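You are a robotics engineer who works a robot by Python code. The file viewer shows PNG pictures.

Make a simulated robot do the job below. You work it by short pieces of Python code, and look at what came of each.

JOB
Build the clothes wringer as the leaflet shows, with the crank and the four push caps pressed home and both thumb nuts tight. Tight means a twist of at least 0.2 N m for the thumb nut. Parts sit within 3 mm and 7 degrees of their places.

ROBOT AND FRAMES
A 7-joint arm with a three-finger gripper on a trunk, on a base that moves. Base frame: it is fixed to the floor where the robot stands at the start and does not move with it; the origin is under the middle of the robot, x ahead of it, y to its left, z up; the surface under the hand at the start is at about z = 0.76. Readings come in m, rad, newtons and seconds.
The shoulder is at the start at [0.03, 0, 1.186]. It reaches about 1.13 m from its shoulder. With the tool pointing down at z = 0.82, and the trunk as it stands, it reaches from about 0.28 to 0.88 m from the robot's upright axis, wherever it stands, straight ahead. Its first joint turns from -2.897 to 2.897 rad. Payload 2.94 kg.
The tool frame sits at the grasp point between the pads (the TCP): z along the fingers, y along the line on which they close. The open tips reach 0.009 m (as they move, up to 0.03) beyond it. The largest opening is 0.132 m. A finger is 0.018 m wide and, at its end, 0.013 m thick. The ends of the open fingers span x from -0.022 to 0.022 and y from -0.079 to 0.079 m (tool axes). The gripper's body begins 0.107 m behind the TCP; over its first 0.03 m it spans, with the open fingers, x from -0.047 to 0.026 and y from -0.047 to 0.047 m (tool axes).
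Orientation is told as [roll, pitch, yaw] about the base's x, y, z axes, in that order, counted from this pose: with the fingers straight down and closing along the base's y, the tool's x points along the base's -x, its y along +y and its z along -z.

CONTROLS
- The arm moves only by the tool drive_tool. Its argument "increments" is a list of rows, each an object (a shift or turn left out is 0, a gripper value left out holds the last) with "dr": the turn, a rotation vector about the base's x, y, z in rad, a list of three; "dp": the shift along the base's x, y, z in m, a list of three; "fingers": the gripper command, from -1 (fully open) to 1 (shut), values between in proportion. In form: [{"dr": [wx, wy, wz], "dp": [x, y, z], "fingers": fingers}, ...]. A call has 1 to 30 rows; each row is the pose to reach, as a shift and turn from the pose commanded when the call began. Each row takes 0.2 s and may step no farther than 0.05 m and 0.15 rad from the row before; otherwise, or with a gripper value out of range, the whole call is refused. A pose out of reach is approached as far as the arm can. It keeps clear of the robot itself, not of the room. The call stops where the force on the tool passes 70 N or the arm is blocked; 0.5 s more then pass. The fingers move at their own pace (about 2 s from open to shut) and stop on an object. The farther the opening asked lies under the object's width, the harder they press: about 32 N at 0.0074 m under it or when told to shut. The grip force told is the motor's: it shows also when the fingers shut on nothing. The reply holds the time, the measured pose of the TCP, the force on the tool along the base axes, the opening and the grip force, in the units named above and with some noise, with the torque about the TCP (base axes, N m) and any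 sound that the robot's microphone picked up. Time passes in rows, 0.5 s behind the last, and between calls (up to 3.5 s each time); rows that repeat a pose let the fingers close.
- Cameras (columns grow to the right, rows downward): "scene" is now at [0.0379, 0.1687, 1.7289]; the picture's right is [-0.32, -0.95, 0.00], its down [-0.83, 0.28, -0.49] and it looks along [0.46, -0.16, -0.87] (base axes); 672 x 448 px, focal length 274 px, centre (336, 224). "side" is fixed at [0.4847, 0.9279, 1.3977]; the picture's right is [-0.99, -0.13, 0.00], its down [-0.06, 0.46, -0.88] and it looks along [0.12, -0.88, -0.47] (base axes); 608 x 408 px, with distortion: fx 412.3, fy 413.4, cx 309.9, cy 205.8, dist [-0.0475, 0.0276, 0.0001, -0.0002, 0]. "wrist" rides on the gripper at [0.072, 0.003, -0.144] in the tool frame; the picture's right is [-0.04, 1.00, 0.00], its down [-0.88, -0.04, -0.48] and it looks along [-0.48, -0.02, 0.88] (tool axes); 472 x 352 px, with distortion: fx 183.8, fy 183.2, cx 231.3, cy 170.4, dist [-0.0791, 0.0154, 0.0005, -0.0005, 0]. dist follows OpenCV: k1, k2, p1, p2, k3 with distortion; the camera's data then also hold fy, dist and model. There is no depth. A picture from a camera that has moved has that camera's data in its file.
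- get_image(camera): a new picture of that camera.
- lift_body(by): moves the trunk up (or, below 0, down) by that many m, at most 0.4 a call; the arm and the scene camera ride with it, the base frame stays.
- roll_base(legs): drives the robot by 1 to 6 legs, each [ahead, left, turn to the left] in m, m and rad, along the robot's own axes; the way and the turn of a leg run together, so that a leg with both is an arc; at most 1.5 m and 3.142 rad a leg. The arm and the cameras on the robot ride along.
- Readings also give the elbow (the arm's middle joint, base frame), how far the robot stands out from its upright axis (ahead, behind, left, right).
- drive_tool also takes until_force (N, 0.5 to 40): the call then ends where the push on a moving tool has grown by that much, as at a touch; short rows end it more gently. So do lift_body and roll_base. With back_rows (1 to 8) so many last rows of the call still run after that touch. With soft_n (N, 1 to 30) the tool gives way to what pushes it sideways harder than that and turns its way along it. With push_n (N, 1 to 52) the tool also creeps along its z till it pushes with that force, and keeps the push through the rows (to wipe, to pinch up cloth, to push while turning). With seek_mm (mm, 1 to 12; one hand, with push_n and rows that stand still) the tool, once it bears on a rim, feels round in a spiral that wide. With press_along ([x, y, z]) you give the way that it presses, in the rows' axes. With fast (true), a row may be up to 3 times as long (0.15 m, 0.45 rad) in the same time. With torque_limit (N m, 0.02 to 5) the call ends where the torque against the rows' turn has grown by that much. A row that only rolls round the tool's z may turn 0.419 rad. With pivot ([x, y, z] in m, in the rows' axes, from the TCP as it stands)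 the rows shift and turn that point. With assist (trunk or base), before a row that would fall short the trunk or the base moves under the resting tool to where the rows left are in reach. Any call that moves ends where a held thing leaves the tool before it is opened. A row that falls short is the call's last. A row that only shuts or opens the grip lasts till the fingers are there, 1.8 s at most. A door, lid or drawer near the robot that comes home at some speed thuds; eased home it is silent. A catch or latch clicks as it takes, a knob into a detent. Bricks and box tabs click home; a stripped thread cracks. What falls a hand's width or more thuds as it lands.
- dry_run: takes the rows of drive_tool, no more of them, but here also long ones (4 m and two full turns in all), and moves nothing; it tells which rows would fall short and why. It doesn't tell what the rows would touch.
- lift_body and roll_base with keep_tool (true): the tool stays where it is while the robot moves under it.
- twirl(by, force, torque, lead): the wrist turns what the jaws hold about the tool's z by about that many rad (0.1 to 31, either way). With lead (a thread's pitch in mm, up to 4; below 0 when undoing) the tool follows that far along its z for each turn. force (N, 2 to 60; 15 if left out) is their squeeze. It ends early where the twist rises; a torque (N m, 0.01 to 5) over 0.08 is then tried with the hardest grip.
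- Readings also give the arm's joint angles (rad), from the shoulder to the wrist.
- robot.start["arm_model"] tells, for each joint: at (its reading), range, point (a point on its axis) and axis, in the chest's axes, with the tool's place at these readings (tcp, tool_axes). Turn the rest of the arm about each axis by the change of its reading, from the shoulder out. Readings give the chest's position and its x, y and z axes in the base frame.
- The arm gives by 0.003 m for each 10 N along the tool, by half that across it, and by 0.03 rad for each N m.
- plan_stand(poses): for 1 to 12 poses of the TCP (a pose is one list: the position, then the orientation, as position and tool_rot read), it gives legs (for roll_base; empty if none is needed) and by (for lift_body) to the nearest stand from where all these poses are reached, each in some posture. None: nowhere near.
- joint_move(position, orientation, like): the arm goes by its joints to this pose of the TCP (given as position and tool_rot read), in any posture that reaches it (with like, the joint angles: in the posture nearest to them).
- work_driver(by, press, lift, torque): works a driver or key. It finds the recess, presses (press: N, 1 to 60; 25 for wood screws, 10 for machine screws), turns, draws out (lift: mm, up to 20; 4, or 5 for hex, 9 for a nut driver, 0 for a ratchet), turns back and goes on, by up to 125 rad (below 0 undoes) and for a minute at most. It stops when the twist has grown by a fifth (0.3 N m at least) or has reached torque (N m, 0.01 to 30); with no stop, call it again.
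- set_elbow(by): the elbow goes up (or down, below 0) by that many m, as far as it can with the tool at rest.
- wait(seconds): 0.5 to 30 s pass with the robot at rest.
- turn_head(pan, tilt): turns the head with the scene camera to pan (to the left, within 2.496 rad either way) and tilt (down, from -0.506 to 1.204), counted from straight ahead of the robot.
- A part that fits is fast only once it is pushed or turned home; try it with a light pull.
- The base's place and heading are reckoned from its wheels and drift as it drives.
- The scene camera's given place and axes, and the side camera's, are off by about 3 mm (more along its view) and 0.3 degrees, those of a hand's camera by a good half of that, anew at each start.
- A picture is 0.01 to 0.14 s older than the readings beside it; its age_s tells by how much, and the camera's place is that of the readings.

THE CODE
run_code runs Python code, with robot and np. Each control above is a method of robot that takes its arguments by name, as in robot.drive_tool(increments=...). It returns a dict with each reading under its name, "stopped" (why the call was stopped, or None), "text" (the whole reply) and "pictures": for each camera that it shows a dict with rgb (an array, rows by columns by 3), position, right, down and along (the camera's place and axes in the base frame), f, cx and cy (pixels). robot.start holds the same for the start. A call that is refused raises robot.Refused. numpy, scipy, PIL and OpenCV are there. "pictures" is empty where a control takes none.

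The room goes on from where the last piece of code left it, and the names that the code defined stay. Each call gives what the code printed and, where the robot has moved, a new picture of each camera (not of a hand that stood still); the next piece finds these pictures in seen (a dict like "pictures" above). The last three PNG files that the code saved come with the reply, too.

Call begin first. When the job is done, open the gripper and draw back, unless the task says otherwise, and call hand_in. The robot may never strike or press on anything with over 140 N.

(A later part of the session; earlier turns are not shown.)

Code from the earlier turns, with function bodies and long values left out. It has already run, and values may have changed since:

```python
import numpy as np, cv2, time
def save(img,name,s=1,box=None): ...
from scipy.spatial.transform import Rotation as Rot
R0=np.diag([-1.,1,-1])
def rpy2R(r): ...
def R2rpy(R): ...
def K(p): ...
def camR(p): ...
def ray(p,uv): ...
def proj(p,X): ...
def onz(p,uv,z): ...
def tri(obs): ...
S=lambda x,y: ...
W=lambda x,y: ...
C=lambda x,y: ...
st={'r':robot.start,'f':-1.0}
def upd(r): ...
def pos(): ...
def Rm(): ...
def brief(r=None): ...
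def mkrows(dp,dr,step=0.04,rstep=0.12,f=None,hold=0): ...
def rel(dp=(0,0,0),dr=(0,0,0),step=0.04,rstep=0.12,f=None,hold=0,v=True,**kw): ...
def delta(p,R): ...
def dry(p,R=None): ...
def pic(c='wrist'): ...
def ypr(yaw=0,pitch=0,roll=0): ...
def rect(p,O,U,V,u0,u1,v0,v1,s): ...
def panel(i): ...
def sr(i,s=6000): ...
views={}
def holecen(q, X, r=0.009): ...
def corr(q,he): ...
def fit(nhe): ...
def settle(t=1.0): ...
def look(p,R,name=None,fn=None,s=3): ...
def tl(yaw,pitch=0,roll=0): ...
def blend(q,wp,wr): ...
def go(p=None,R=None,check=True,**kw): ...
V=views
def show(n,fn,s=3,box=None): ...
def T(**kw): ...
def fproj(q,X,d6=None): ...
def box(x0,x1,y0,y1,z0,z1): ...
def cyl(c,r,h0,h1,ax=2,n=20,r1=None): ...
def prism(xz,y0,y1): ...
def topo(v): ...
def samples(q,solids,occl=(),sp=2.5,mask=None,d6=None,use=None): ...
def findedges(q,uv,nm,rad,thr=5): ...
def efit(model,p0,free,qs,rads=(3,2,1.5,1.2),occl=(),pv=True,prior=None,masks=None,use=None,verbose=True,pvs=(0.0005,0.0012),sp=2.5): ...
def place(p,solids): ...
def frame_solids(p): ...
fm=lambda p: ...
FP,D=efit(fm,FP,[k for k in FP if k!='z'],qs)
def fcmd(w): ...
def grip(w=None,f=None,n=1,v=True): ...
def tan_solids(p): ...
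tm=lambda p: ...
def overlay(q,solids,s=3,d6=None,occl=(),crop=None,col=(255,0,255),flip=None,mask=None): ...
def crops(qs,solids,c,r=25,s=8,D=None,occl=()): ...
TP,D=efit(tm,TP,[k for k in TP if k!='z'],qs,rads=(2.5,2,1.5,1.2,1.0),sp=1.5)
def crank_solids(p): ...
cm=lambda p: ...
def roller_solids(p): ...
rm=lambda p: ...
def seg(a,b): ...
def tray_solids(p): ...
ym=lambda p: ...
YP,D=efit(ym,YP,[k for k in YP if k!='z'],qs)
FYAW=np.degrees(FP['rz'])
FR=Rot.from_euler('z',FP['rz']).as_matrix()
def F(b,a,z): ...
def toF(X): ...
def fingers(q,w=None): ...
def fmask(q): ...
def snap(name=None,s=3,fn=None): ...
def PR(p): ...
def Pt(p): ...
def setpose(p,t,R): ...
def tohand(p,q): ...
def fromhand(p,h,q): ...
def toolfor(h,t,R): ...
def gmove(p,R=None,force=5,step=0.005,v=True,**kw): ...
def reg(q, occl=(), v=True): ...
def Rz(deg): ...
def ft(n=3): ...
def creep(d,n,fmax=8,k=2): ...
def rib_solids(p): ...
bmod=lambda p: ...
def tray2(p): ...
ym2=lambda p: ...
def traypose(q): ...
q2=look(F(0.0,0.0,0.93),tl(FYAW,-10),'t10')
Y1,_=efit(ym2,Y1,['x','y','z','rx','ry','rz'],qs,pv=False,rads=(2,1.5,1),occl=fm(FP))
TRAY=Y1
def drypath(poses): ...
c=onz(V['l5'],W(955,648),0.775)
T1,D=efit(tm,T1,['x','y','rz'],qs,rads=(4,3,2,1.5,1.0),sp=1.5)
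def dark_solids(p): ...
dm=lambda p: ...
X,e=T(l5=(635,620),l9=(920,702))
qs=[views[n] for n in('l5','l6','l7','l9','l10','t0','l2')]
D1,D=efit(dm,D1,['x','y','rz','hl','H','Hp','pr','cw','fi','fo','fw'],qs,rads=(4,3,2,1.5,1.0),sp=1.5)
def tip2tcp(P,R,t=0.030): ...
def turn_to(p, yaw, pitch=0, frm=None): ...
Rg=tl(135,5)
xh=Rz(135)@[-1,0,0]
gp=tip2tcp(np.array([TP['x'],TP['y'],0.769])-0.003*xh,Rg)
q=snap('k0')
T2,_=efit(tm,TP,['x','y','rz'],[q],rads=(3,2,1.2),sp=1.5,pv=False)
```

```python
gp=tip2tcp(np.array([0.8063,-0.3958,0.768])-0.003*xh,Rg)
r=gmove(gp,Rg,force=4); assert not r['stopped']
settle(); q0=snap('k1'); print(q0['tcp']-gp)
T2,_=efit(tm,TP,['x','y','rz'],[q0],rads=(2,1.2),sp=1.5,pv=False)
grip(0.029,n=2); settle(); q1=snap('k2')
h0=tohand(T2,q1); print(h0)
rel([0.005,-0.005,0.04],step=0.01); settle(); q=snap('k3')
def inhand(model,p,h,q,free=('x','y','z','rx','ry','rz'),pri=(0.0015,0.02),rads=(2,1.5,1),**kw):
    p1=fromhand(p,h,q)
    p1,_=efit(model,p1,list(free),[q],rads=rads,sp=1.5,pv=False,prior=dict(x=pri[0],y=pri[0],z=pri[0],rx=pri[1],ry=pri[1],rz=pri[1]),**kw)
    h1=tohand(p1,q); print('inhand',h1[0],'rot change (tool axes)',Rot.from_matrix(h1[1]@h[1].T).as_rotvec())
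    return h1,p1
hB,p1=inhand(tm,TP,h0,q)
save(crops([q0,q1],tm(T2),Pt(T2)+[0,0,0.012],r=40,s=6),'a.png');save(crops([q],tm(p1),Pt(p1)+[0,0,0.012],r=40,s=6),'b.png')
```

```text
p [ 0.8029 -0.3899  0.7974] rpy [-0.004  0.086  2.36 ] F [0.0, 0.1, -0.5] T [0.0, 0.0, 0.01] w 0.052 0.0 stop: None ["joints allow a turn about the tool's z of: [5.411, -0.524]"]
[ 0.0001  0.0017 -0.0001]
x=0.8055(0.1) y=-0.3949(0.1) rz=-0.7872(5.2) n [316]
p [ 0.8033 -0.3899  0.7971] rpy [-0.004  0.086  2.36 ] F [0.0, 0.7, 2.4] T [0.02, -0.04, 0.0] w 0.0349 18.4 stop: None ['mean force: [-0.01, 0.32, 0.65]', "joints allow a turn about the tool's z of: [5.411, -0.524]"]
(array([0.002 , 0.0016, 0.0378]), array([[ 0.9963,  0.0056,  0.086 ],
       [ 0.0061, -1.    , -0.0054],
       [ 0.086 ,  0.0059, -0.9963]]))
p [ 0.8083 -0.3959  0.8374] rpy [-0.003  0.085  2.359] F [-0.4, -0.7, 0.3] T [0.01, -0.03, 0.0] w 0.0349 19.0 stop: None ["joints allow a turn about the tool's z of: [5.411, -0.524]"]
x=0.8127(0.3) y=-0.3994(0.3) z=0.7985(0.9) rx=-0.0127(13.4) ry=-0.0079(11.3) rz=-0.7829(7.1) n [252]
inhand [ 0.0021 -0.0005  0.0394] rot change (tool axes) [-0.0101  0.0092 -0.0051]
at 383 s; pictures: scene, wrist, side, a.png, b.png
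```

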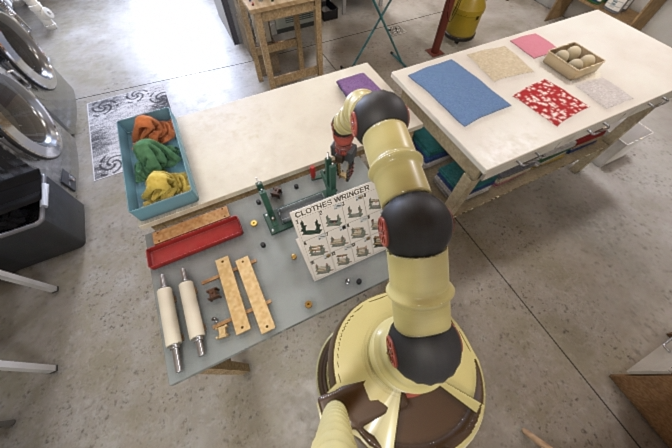

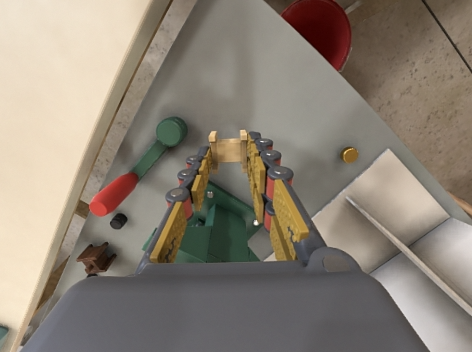

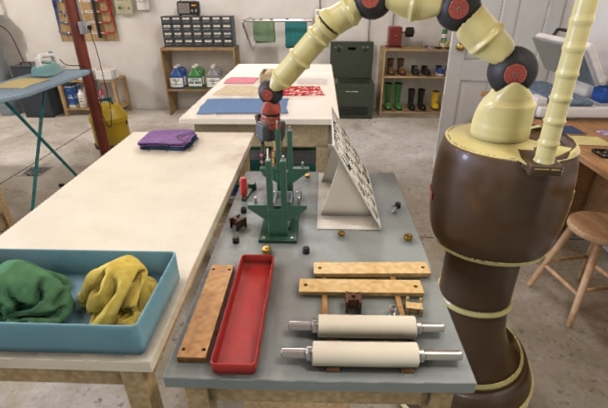

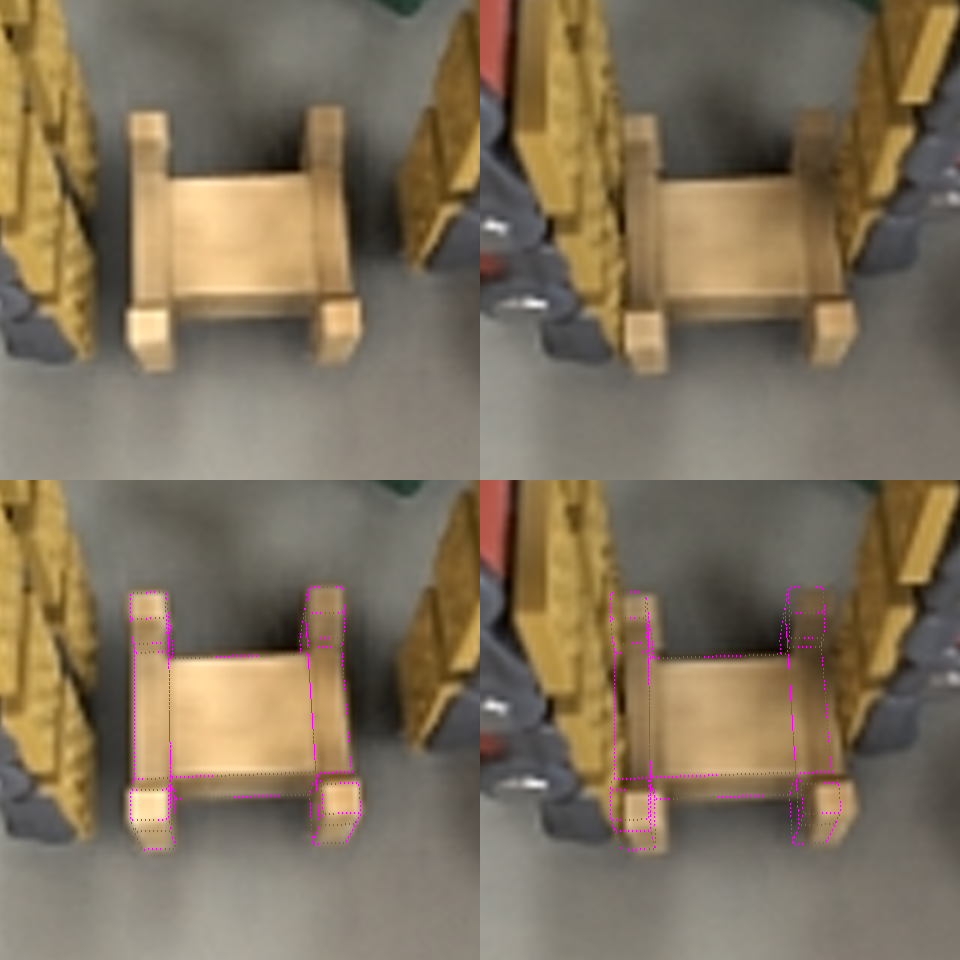

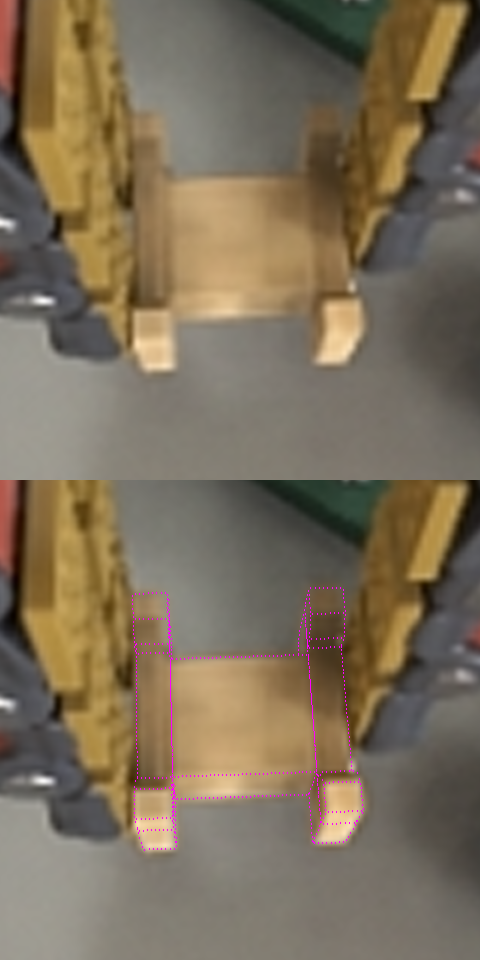

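```python
def toolview(q):
    v=dict(q); v.pop('_R',None); v['position']=q['R'].T@(q['position']-q['tcp']); v['right'],v['down'],v['along']=(q['R'].T@camR(q)).T; return v
def inhand(solids,p,h,q,pri=(0.002,0.002,0.0005),rpri=(0.01,0.02,0.01),rads=(2,1.5,1),use=None):
    mod=lambda d:[(v@h[1].T)@Rot.from_rotvec([d['rx'],d['ry'],d['rz']]).as_matrix().T+[d['x'],d['y'],d['z']] for v in solids(p)]
    d=dict(x=h[0][0],y=h[0][1],z=h[0][2],rx=0,ry=0,rz=0)
    d,_=efit(mod,d,list(d),[toolview(q)],rads=rads,sp=1.5,pv=False,prior=dict(zip(d,list(pri)+list(rpri))),use=use)
    return (Pt(d),Rot.from_rotvec([d['rx'],d['ry'],d['rz']]).as_matrix()@h[1])
def nearest(Rcur,Rt,n=2):
    c=[Rt@Rz(360*i/n) for i in range(n)]
    return min(c,key=lambda R:Rot.from_matrix(R@Rcur.T).magnitude())
EXTRA=[]
def measure(solids,p,h,name=None,v=True):
    settle(0.8); q=snap(name); q=reg(q,occl=place(fromhand(p,h,q),solids(p))+EXTRA,v=False); st['q']=q
    o=fromhand(p,h,q); Rr=nearest(PR(o),FR); e=Rot.from_matrix(FR.T@PR(o)@Rr.T@FR).as_rotvec()
    if v: print('obj in frame',toF(Pt(o)),'rot mrad',(e*1000).round(0),'F',np.array(st['r']['mean force'])@FR)
    return q,o
def align(solids,p,h,tgt,Rt=None,tol=0.0005,rtol=0.008,n=5,gain=0.9,wz=0.3):
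    for i in range(n+1):
        q,o=measure(solids,p,h)
        R_=nearest(PR(o),FR) if Rt is None else Rt
        dp=np.array(tgt)-Pt(o); dr=Rot.from_matrix(R_@PR(o).T).as_rotvec()
        if (np.linalg.norm(dp*[1,1,wz])<tol and np.linalg.norm(dr)<rtol) or i==n: break
        if np.linalg.norm(dr)<rtol*0.6: dr*=0
        g=1 if np.linalg.norm(dp)>0.004 else gain
        dp*=g;dr*=g
        lever=Pt(o)-q['tcp']; dp=dp-(Rot.from_rotvec(dr).apply(lever)-lever)
        r=rel(dp,dr,step=0.01,v=False); assert not r['stopped']
    return q,o
hB=inhand(tan_solids,TP,(np.array([0.0025,-0.0005,0.038]),R0.T@Rot.from_euler('y',-0.086).as_matrix()@Rz(180)*0+Rot.from_euler('y',0.086).as_matrix().T@np.diag([1.,-1,-1])*0+h0[1]),views['k3'])
print(hB)
go([0.815,-0.405,1.10],Rg,v=False)
turn_to(F(-0.005,-0.13,1.10),FYAW-180,5,frm=135)
settle(); q=snap(); hB=inhand(tan_solids,TP,hB,q)
q,o=align(tan_solids,TP,hB,F(0,-0.13,1.045),n=2)
q,o=align(tan_solids,TP,hB,F(0,-0.13,1.008))
save(crops([q],tm(o)+fm(FP),Pt(o),r=55,s=7),'a.png')
```

```text
x=0.0025(0.3) y=-0.0006(0.2) z=0.0383(0.5) rx=-0.0005(8.8) ry=0.0112(11.5) rz=-0.0039(6.1) n [252]
(array([ 0.0025, -0.0006,  0.0383]), array([[ 0.9972,  0.0018,  0.0749],
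       [ 0.0023, -1.    , -0.0063],
       [ 0.0749,  0.0064, -0.9972]]))
x=0.0024(0.3) y=-0.0002(0.1) z=0.0383(0.4) rx=0.0007(8.2) ry=0.0077(11.4) rz=-0.0063(5.4) n [255]
obj in frame [ 0.0003 -0.1315  1.0625] rot mrad [ -9. -18.   7.] F [-0.344  -0.2831 -0.5   ]
obj in frame [-0.0002 -0.1299  1.0451] rot mrad [-2.  1. -3.] F [ 0.1655 -0.0489 -0.21  ]
obj in frame [-0.0002 -0.1299  1.045 ] rot mrad [-2.  1. -3.] F [-0.258   0.2104 -0.09  ]
obj in frame [ 0.0007 -0.1303  1.0074] rot mrad [-2.  2. -2.] F [-0.2278 -0.1453  0.05  ]
obj in frame [-0.0005 -0.1299  1.008 ] rot mrad [-1.  3. -3.] F [-0.2302 -0.2557 -0.41  ]
obj in frame [ 0.0004 -0.1305  1.0082] rot mrad [-1.  2. -3.] F [ 0.2402 -0.2788 -0.09  ]
obj in frame [-0.0006 -0.1299  1.0077] rot mrad [-2.  2. -2.] F [-0.2349 -0.386  -0.1   ]
obj in frame [ 0.0003 -0.1304  1.0078] rot mrad [-1.  3. -3.] F [-0.174   0.2411 -0.08  ]
at 409 s; pictures: scene, wrist, side, a.png
```

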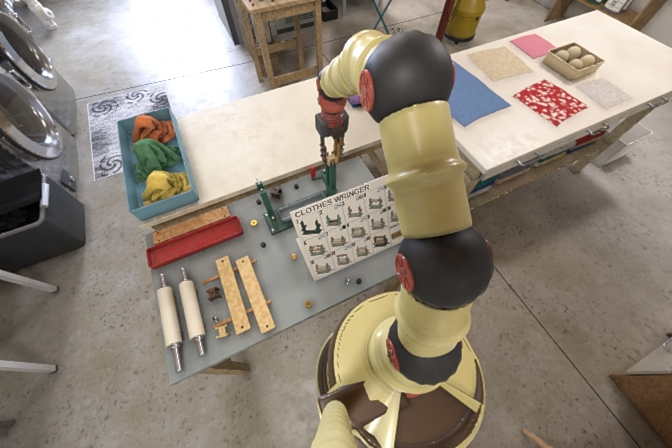

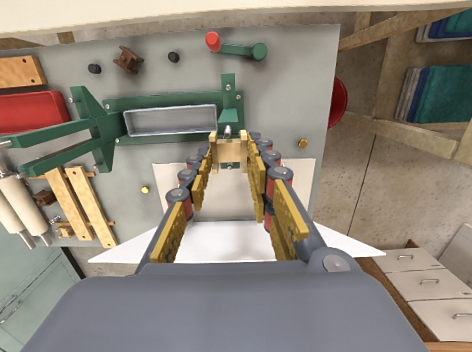

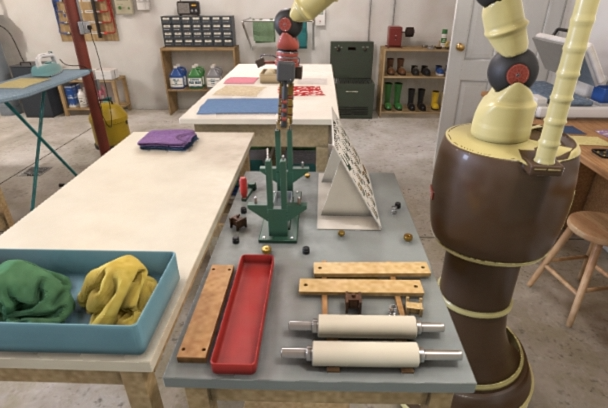

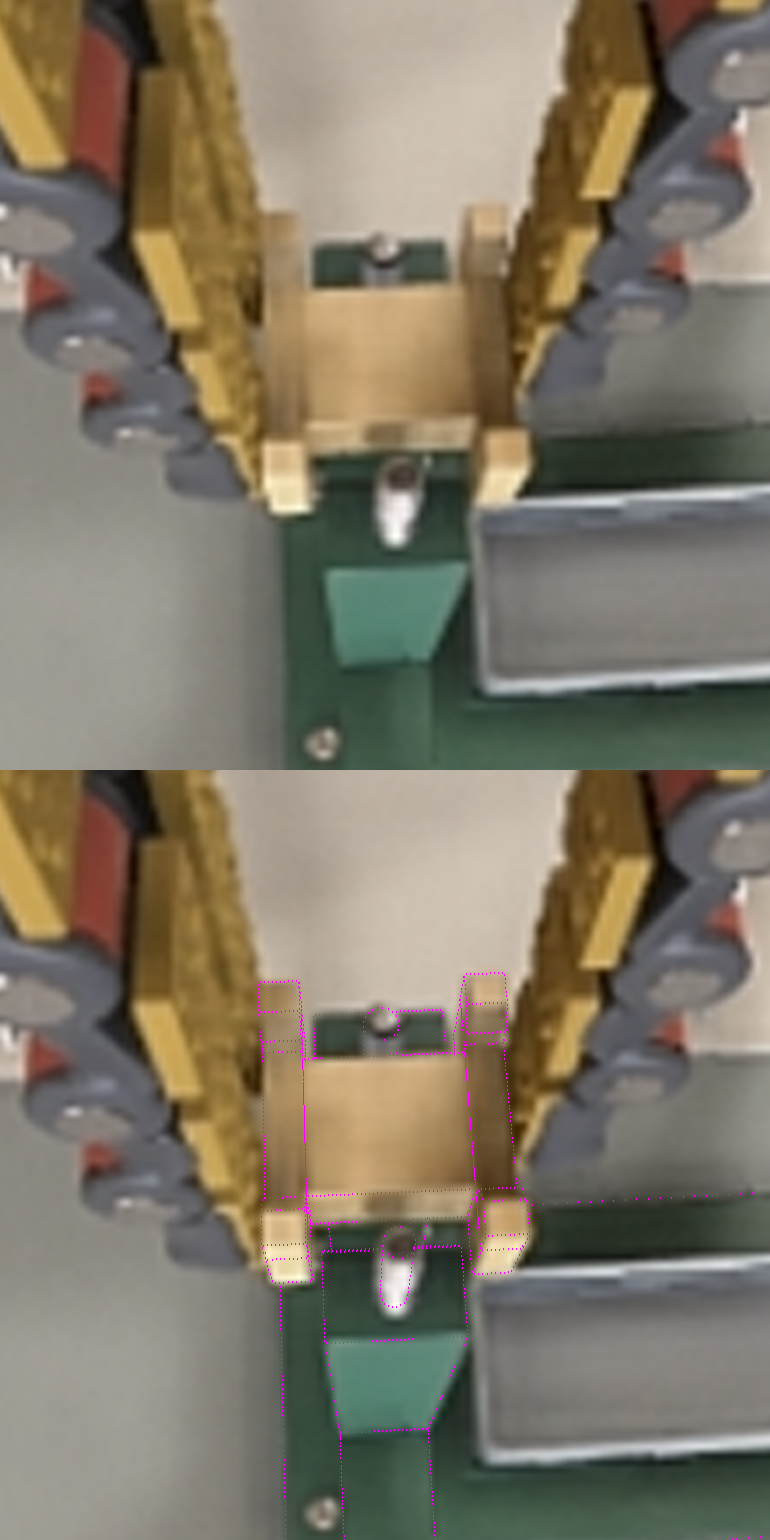

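```python
r=rel([0,0,-0.025],step=0.002,until_force=5); q,o=measure(tan_solids,TP,hB)
if not r['stopped']:
    r=rel([0,0,0.93-o['z']],step=0.004,until_force=6); q,o=measure(tan_solids,TP,hB)
if not r['stopped']:
    r=rel([0,0,0.895-o['z']],step=0.004,until_force=6); q,o=measure(tan_solids,TP,hB)
save(overlay(q,tm(o)+fm(FP),3,mask=q['mask']),'a.png')
s_=pic('side'); save(s_['rgb'],'b.png',6,(230,60,350,220))
```

```text
p [ 0.7354 -0.3162  1.0209] rpy [-0.003  0.066 -3.035] F [0.3, -0.3, 0.0] T [0.03, -0.01, 0.01] w 0.0349 19.0 stop: None ["joints allow a turn about the tool's z of: [0.0, -5.934]"]
obj in frame [ 0.0004 -0.1302  0.9829] rot mrad [-0.  2. -3.] F [-0.2188 -0.0658 -0.37  ]
p [ 0.7361 -0.317   0.9687] rpy [-0.003  0.066 -3.035] F [-0.1, 0.0, -0.7] T [0.02, -0.03, 0.03] w 0.0349 18.8 stop: None ["joints allow a turn about the tool's z of: [0.0, -5.934]"]
obj in frame [ 0.0003 -0.1302  0.9307] rot mrad [-1.  2. -3.] F [ 0.2574  0.0514 -0.25  ]
p [ 0.7349 -0.3159  0.932 ] rpy [-0.003  0.066 -3.035] F [-0.1, 0.7, -0.7] T [-0.05, -0.01, 0.02] w 0.0349 19.4 stop: None ["joints allow a turn about the tool's z of: [0.0, -5.934]"]
obj in frame [ 0.     -0.1297  0.8948] rot mrad [-2.  2. -3.] F [ 0.0733 -0.3303 -0.36  ]
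at 420 s; pictures: scene, wrist, side, a.png, b.png
```

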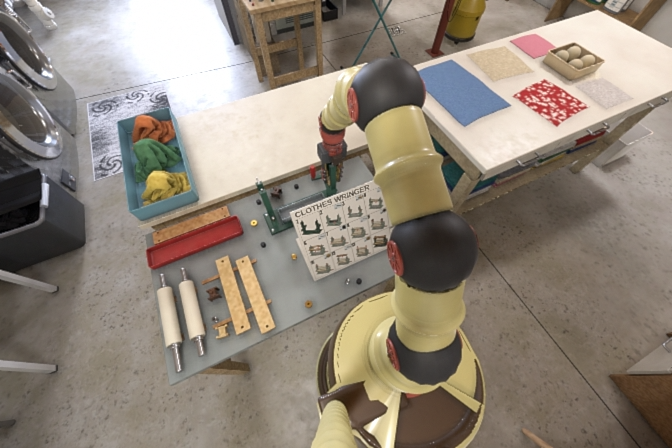

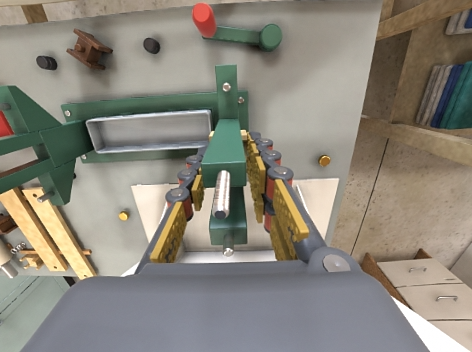

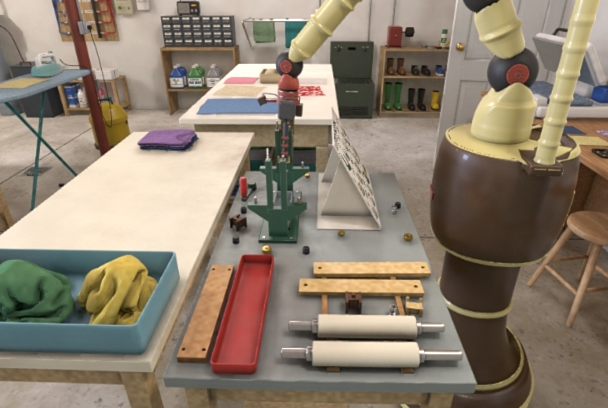

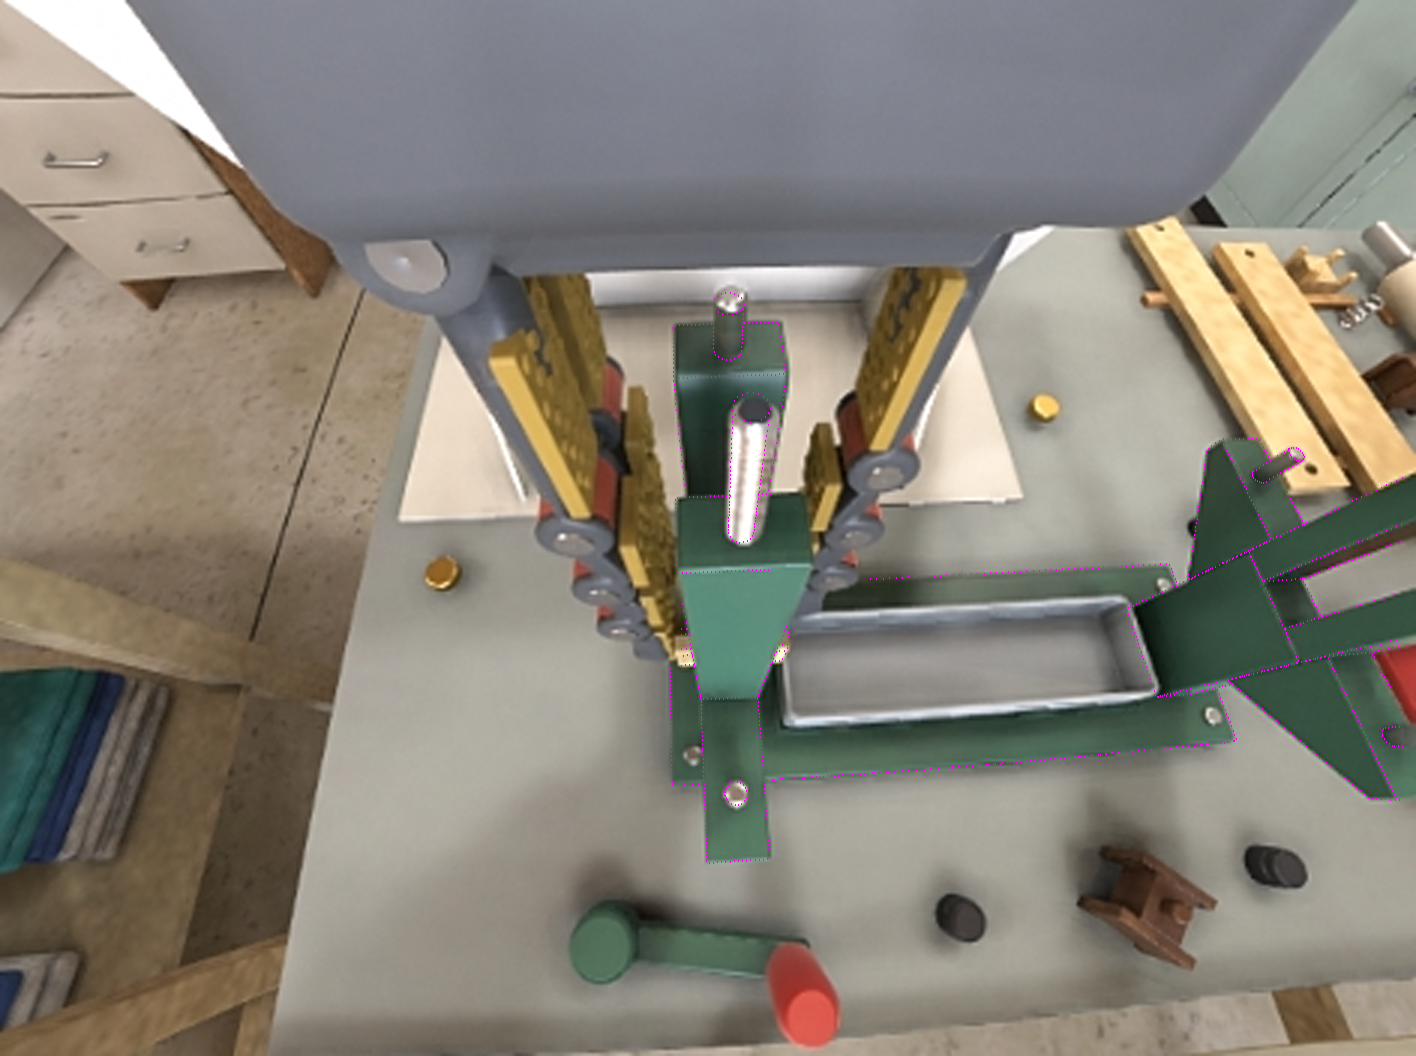

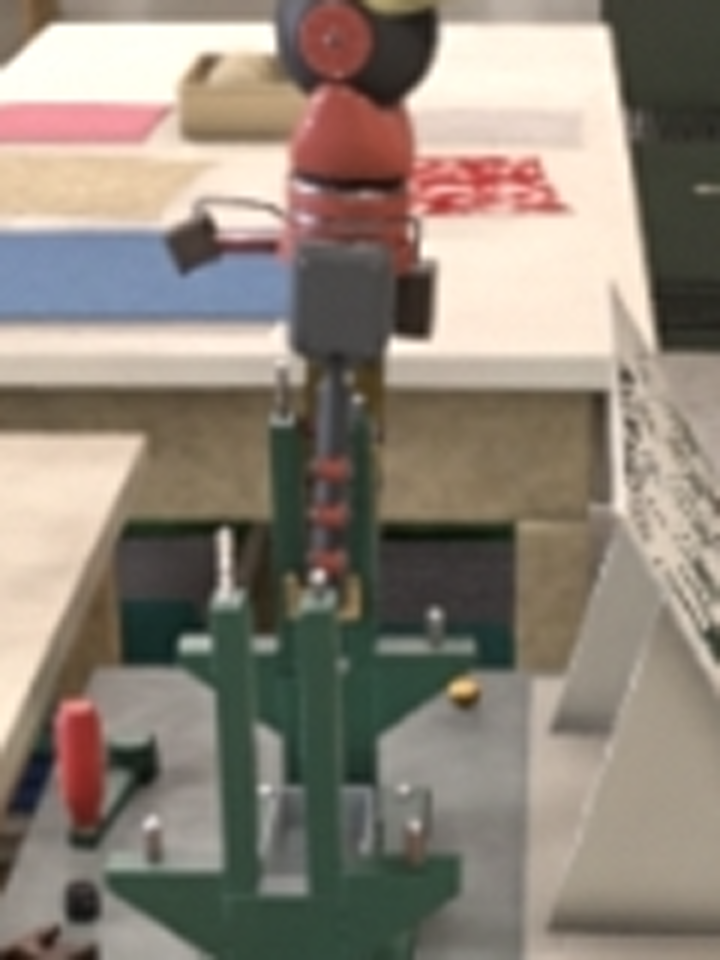

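```python
r=rel([0,0,0.875-o['z']],step=0.0015,until_force=4); q,o=measure(tan_solids,TP,hB)
grip(0.048,n=2)
rel([0,0,0.03],step=0.01); rel([0,0,0.15],step=0.03)
turn_to(F(0,0,1.09),FYAW-90,0,frm=FYAW-180)
q=look(F(0,0.0,0.97),tl(FYAW-90,0),'k5'); q=reg(q)
TBR=setpose(TP,F(0,-0.13,0.8585),FR)
TBR,_=efit(tm,TBR,['x','y','z','rz'],[q],occl=fm(FP),pv=False,sp=1.5,rads=(2,1.5,1),prior=dict(x=0.001,y=0.001)); print(toF(Pt(TBR)))
save(crops([q],tm(TBR),Pt(TBR),r=35,s=8,occl=fm(FP)),'a.png')
```

```text
p [ 0.735  -0.3161  0.9106] rpy [-0.003  0.066 -3.035] F [0.0, -1.0, -0.1] T [-0.02, -0.02, 0.01] w 0.0349 18.7 stop: None ["joints allow a turn about the tool's z of: [0.0, -5.934]"]
obj in frame [-0.     -0.1303  0.8742] rot mrad [ 0.  1. -3.] F [-0.1007 -0.0892 -0.09  ]
p [ 0.7347 -0.3164  0.911 ] rpy [-0.003  0.066 -3.035] F [-0.2, 0.1, 0.5] T [0.0, 0.0, 0.02] w 0.0483 0.1 stop: None ['mean force: [0.18, 0.0, -0.01]', "joints allow a turn about the tool's z of: [0.0, -5.934]"]
p [ 0.7355 -0.3148  0.9409] rpy [-0.003  0.066 -3.035] F [0.1, 0.1, -0.3] T [0.01, -0.03, 0.0] w 0.0483 0.1 stop: None ["joints allow a turn about the tool's z of: [0.0, -5.934]"]
p [ 0.7346 -0.3153  1.0916] rpy [-0.003  0.066 -3.035] F [0.6, -1.5, 0.6] T [-0.01, 0.01, -0.01] w 0.0483 0.1 stop: None ["joints allow a turn about the tool's z of: [0.0, -5.934]"]
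reg dTCP mm [ 0.3  0.5 -0.3] mrad [0.6 0.8 0.4]
x=0.7414(0.3) y=-0.3153(0.9) z=0.8592(1.2) rz=0.1166(20.5) n [127]
[ 0.0009 -0.13    0.8592]
at 434 s; pictures: scene, wrist, side, a.png
```

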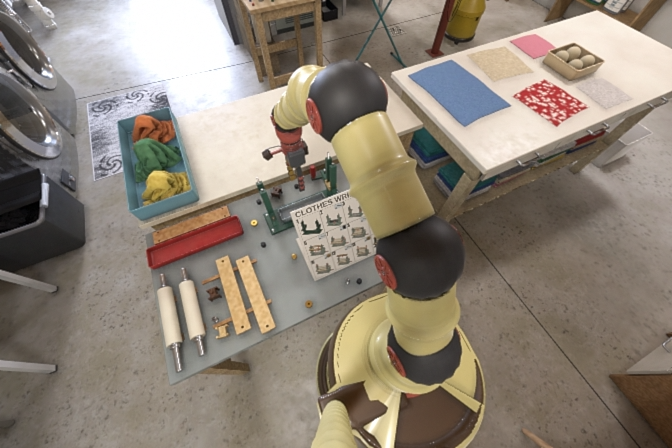

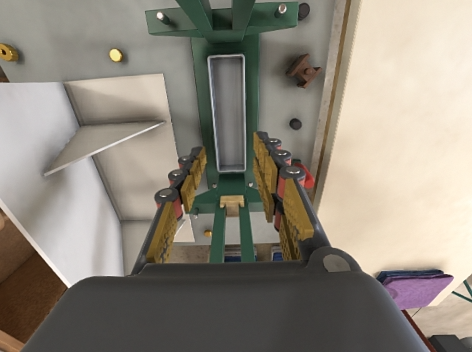

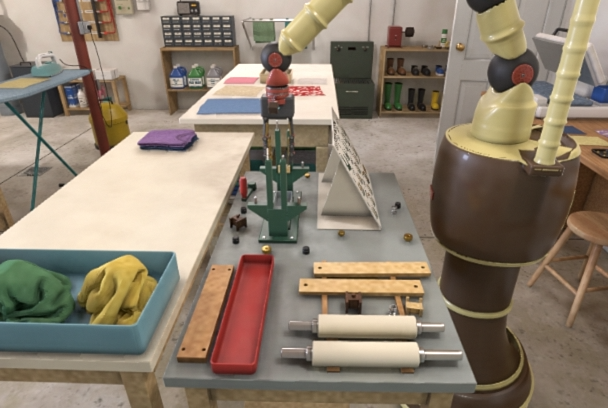

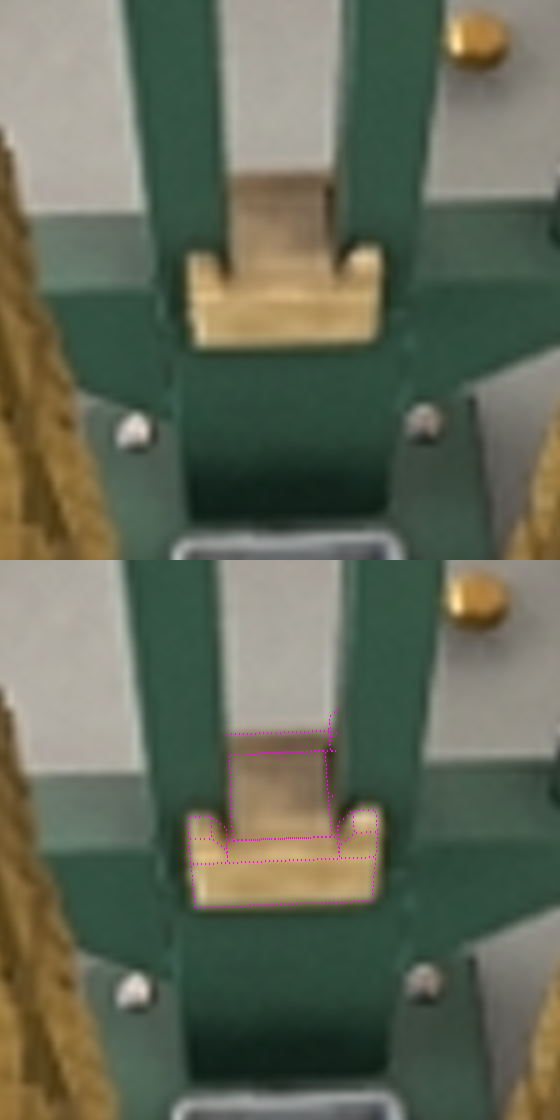

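```python
EXTRA=tm(TBR)+ym2(TRAY)
go(F(0,0,1.10),tl(FYAW-90),v=False)
turn_to([0.45,0.15,1.10],20,0,frm=FYAW-90)
turn_to([0.37,0.19,0.95],88,5,frm=20)
Rg=tl(88,5); xh=Rz(88)@[-1,0,0]
gp=tip2tcp(np.array([T1['x'],T1['y'],0.7705])-0.003*xh,Rg)
q=look(gp+[0,0,0.05],Rg,'m0')
T1b,_=efit(tm,T1,['x','y','rz'],[q],rads=(3,2,1.2),sp=1.5,pv=False)
def spring_solids(p): return [cyl((0,0),p['r'],0,p['h'])]
sm=lambda p:place(p,spring_solids(p))
X,e=T(l5=(848,668),l9=(893,907),l8=(996,634));print(X,e)
S1=dict(x=X[0],y=X[1],z=0.76,r=0.008,h=X[2]-0.76)
qs=[views[n] for n in('l5','l8','t0','l2','m0')]
save(crops(qs,sm(S1),Pt(S1)+[0,0,0.016],r=25,s=7),'b.png')
save(overlay(q,tm(T1b),3),'a.png')
```

```text
x=0.3495(0.1) y=0.2014(0.2) rz=-1.6073(7.8) n [251]
[0.3973 0.219  0.7825] [array([-0.9, -1. ]), array([-0.2,  0.8]), array([-0.7,  0.3])]
at 446 s; pictures: scene, wrist, side, b.png, a.png
```

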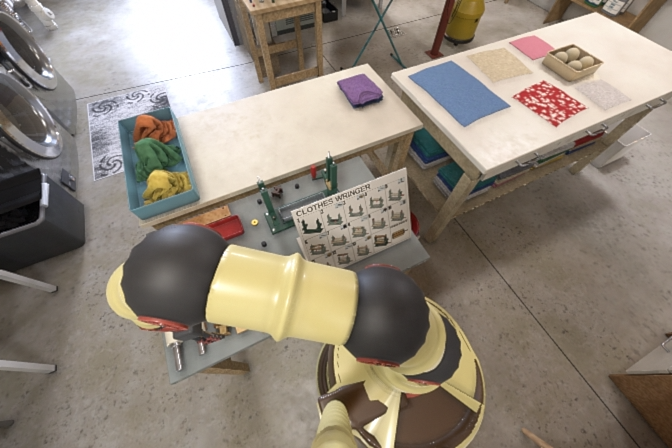

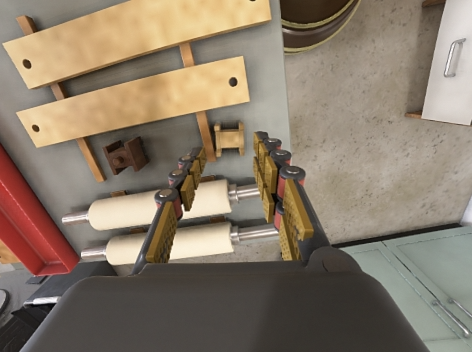

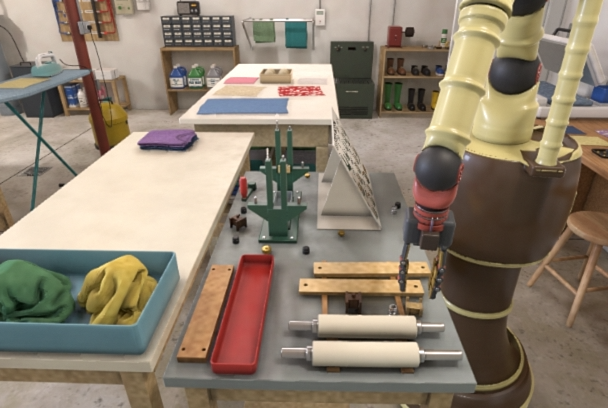

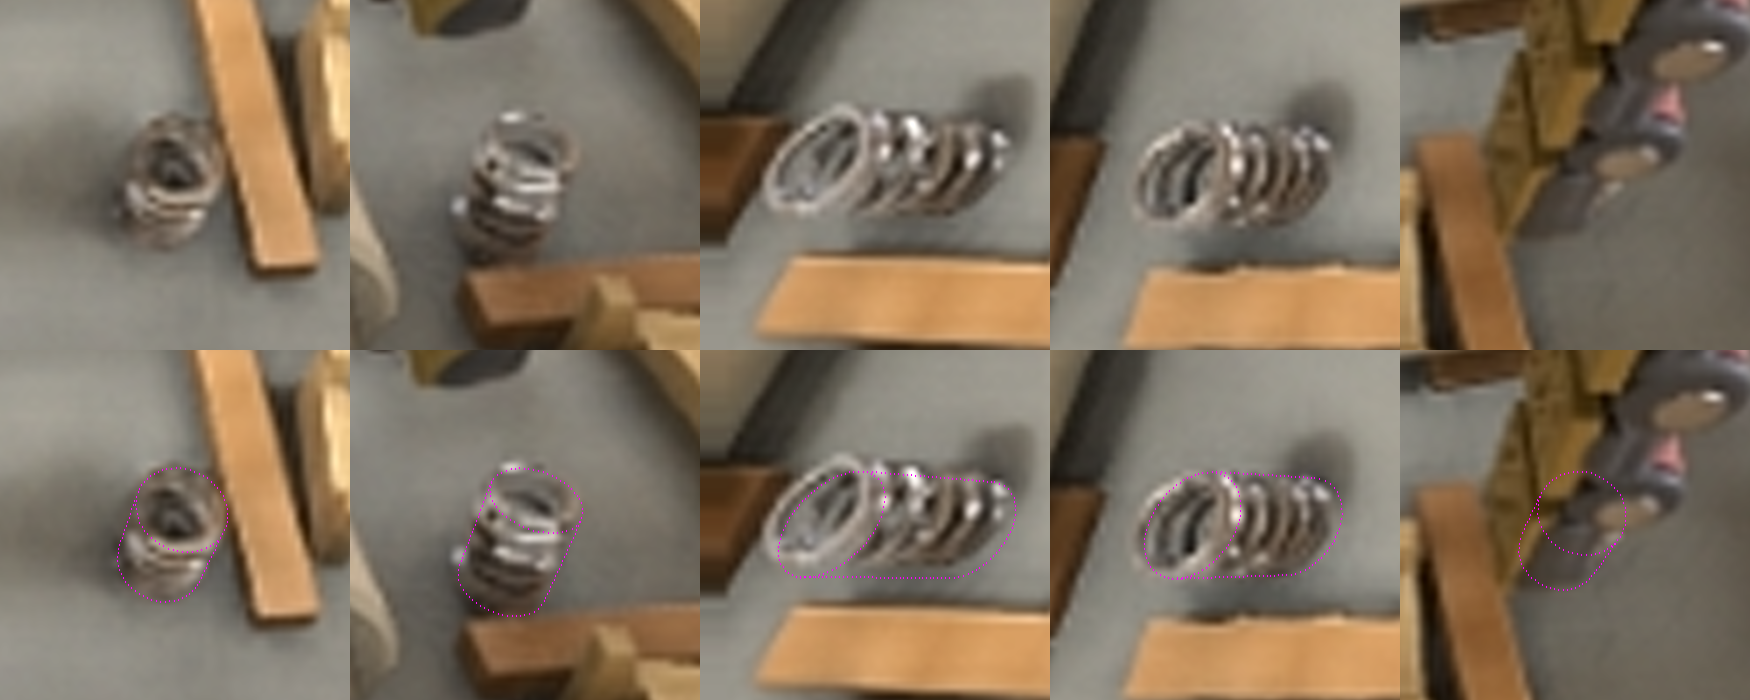

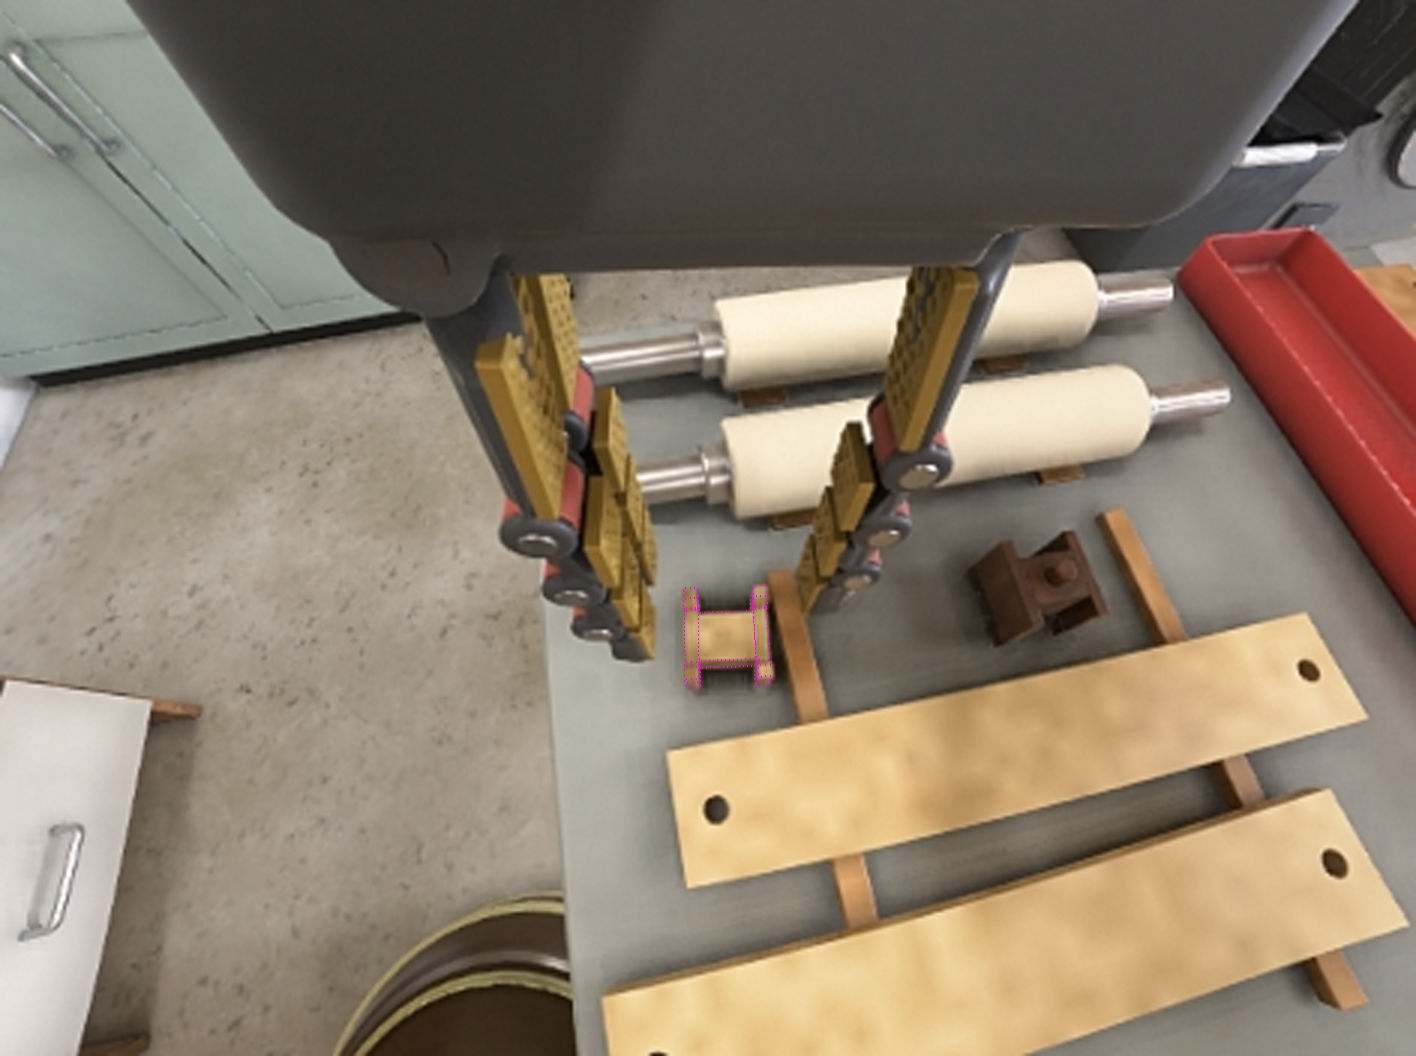

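```python
grip(0.044,v=False)
gp=tip2tcp(np.array([0.3498,0.2010,0.7703])-0.003*xh,Rg)
r=gmove(gp+[0,0,0.012],Rg,force=4); assert not r['stopped']
settle(); q0=snap('m1'); T1b,_=efit(tm,T1,['x','y','rz'],[q0],rads=(2,1.2),sp=1.5,pv=False)
gp=tip2tcp(np.array([T1b['x'],T1b['y'],0.7703])-0.003*xh,Rg)
r=rel(gp-q0['tcp'],step=0.002,until_force=3); assert not r['stopped']
settle(); q0=snap('m1'); print(q0['tcp']-gp)
T1b,_=efit(tm,T1,['x','y','rz'],[q0],rads=(2,1.2),sp=1.5,pv=False)
grip(0.029,n=2); settle(); q1=snap('m2')
h0=tohand(T1b,q1); h0[0][1]=-0.0003; print(h0)
rel([0,0,0.04],step=0.01); settle(); q=snap('m3')
hB=inhand(tan_solids,TP,h0,q); o=fromhand(TP,hB,q)
save(crops([q],tm(o),Pt(o)+[0,0,0.012],r=40,s=6),'b.png')
```

```text
p [0.3501 0.2049 0.8139] rpy [0.004 0.085 1.532] F [-0.2, 0.3, -0.2] T [-0.02, 0.04, 0.05] w 0.0435 0.0 stop: None ["joints allow a turn about the tool's z of: [3.316, -2.618]"]
x=0.3494(0.1) y=0.2005(0.1) rz=-1.6051(6.0) n [285]
p [0.3491 0.2068 0.7995] rpy [0.003 0.087 1.534] F [-0.3, 0.6, 0.0] T [0.01, 0.0, -0.01] w 0.0435 0.0 stop: None ["joints allow a turn about the tool's z of: [3.316, -2.618]"]
[-0.0002  0.0004 -0.001 ]
x=0.3491(0.1) y=0.2003(0.1) rz=-1.6035(5.4) n [314]
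p [0.3492 0.2053 0.8005] rpy [0.    0.081 1.532] F [0.0, 0.8, -0.1] T [0.01, 0.01, 0.01] w 0.0349 18.7 stop: None ['mean force: [-0.21, 0.18, 0.26]', "joints allow a turn about the tool's z of: [3.316, -2.618]"]
(array([ 0.0018, -0.0003,  0.0409]), array([[ 0.9968, -0.0056,  0.0798],
       [-0.0057, -1.    ,  0.0011],
       [ 0.0797, -0.0016, -0.9968]]))
p [0.3492 0.2062 0.8396] rpy [0.004 0.085 1.533] F [0.2, -0.6, -0.4] T [0.0, -0.03, 0.02] w 0.0349 18.7 stop: None ["joints allow a turn about the tool's z of: [3.316, -2.618]"]
x=0.0028(0.3) y=-0.0005(0.2) z=0.0408(0.4) rx=-0.0049(8.4) ry=0.0013(11.9) rz=-0.0018(5.6) n [253]
at 457 s; pictures: scene, wrist, side, b.png
```

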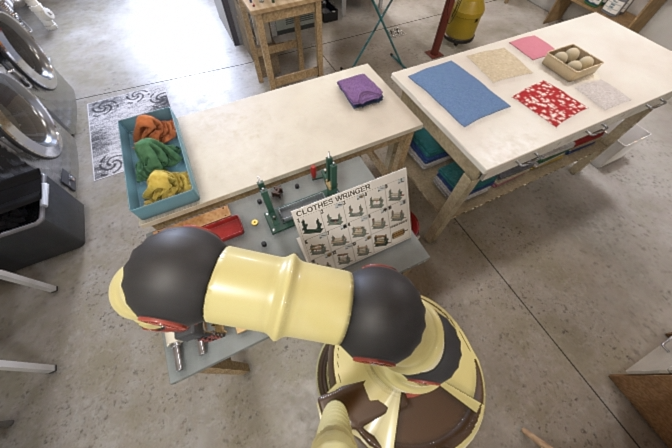

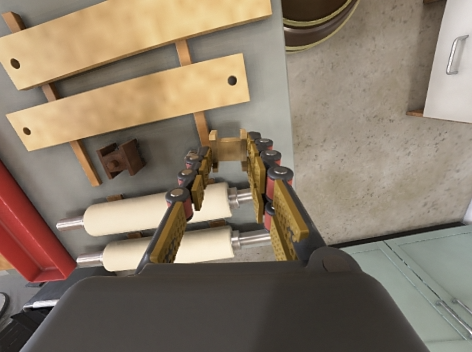

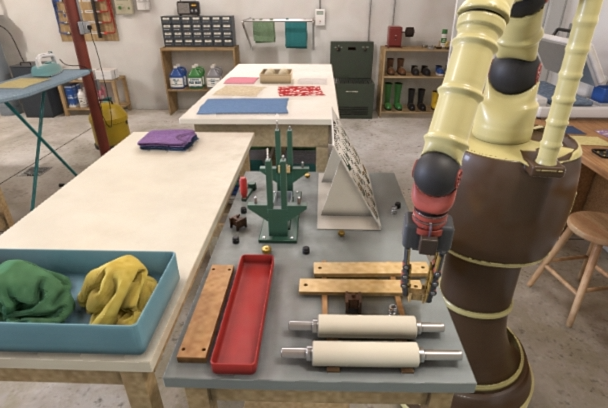

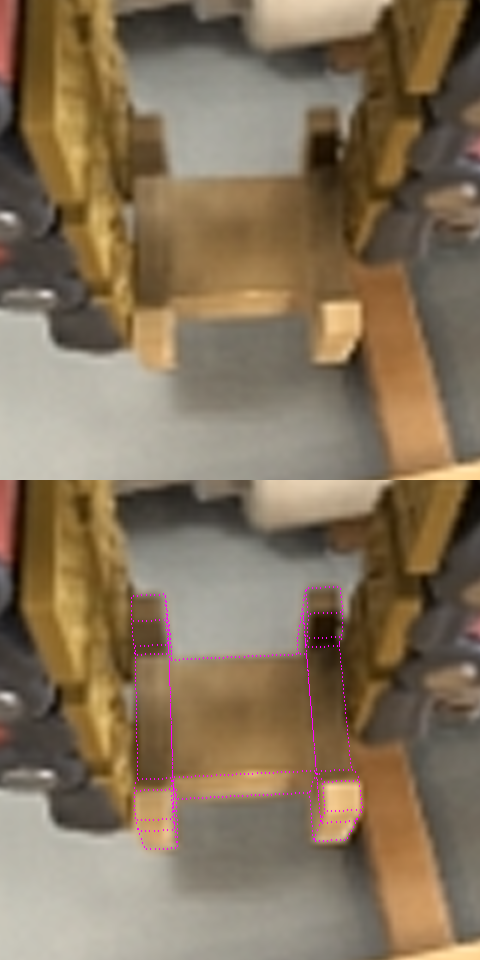

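```python
go([0.40,0.18,1.10],Rg,v=False)
go([0.55,0.08,1.10],tl(140,5),v=False)
go(F(-0.005,0.13,1.10),tl(FYAW+180,5))
settle(); q=snap(); hB=inhand(tan_solids,TP,hB,q)
q,o=align(tan_solids,TP,hB,F(0,0.13,1.045),n=2,tol=0.001)
q,o=align(tan_solids,TP,hB,F(0,0.13,1.008),gain=0.6)
save(crops([q],tm(o)+fm(FP),Pt(o),r=45,s=7),'a.png')
```

```text
p [ 0.704  -0.0581  1.0983] rpy [ 0.002  0.089 -3.026] F [-0.2, 1.1, 1.0] T [-0.02, 0.0, -0.01] w 0.0349 18.8 stop: None ["joints allow a turn about the tool's z of: [5.76, 0.0]"]
x=0.0028(0.2) y=-0.0002(0.1) z=0.0410(0.4) rx=-0.0018(8.5) ry=0.0072(10.4) rz=0.0031(5.3) n [251]
obj in frame [0.0005 0.1295 1.0571] rot mrad [ -5. -16.   5.] F [ 0.033  -0.0641  0.09  ]
obj in frame [0.0003 0.1295 1.0459] rot mrad [-1. -2.  5.] F [ 0.2362 -0.0469  0.05  ]
obj in frame [0.0003 0.1294 1.0458] rot mrad [-1. -2.  5.] F [ 0.1918 -0.1727 -0.25  ]
obj in frame [0.0006 0.1292 1.0079] rot mrad [ 5.  1. -3.] F [0.1029 0.1091 0.04  ]
obj in frame [0.0005 0.13   1.0082] rot mrad [ 6.  0. -3.] F [-0.0264  0.0332 -0.21  ]
at 472 s; pictures: scene, wrist, side, a.png
```

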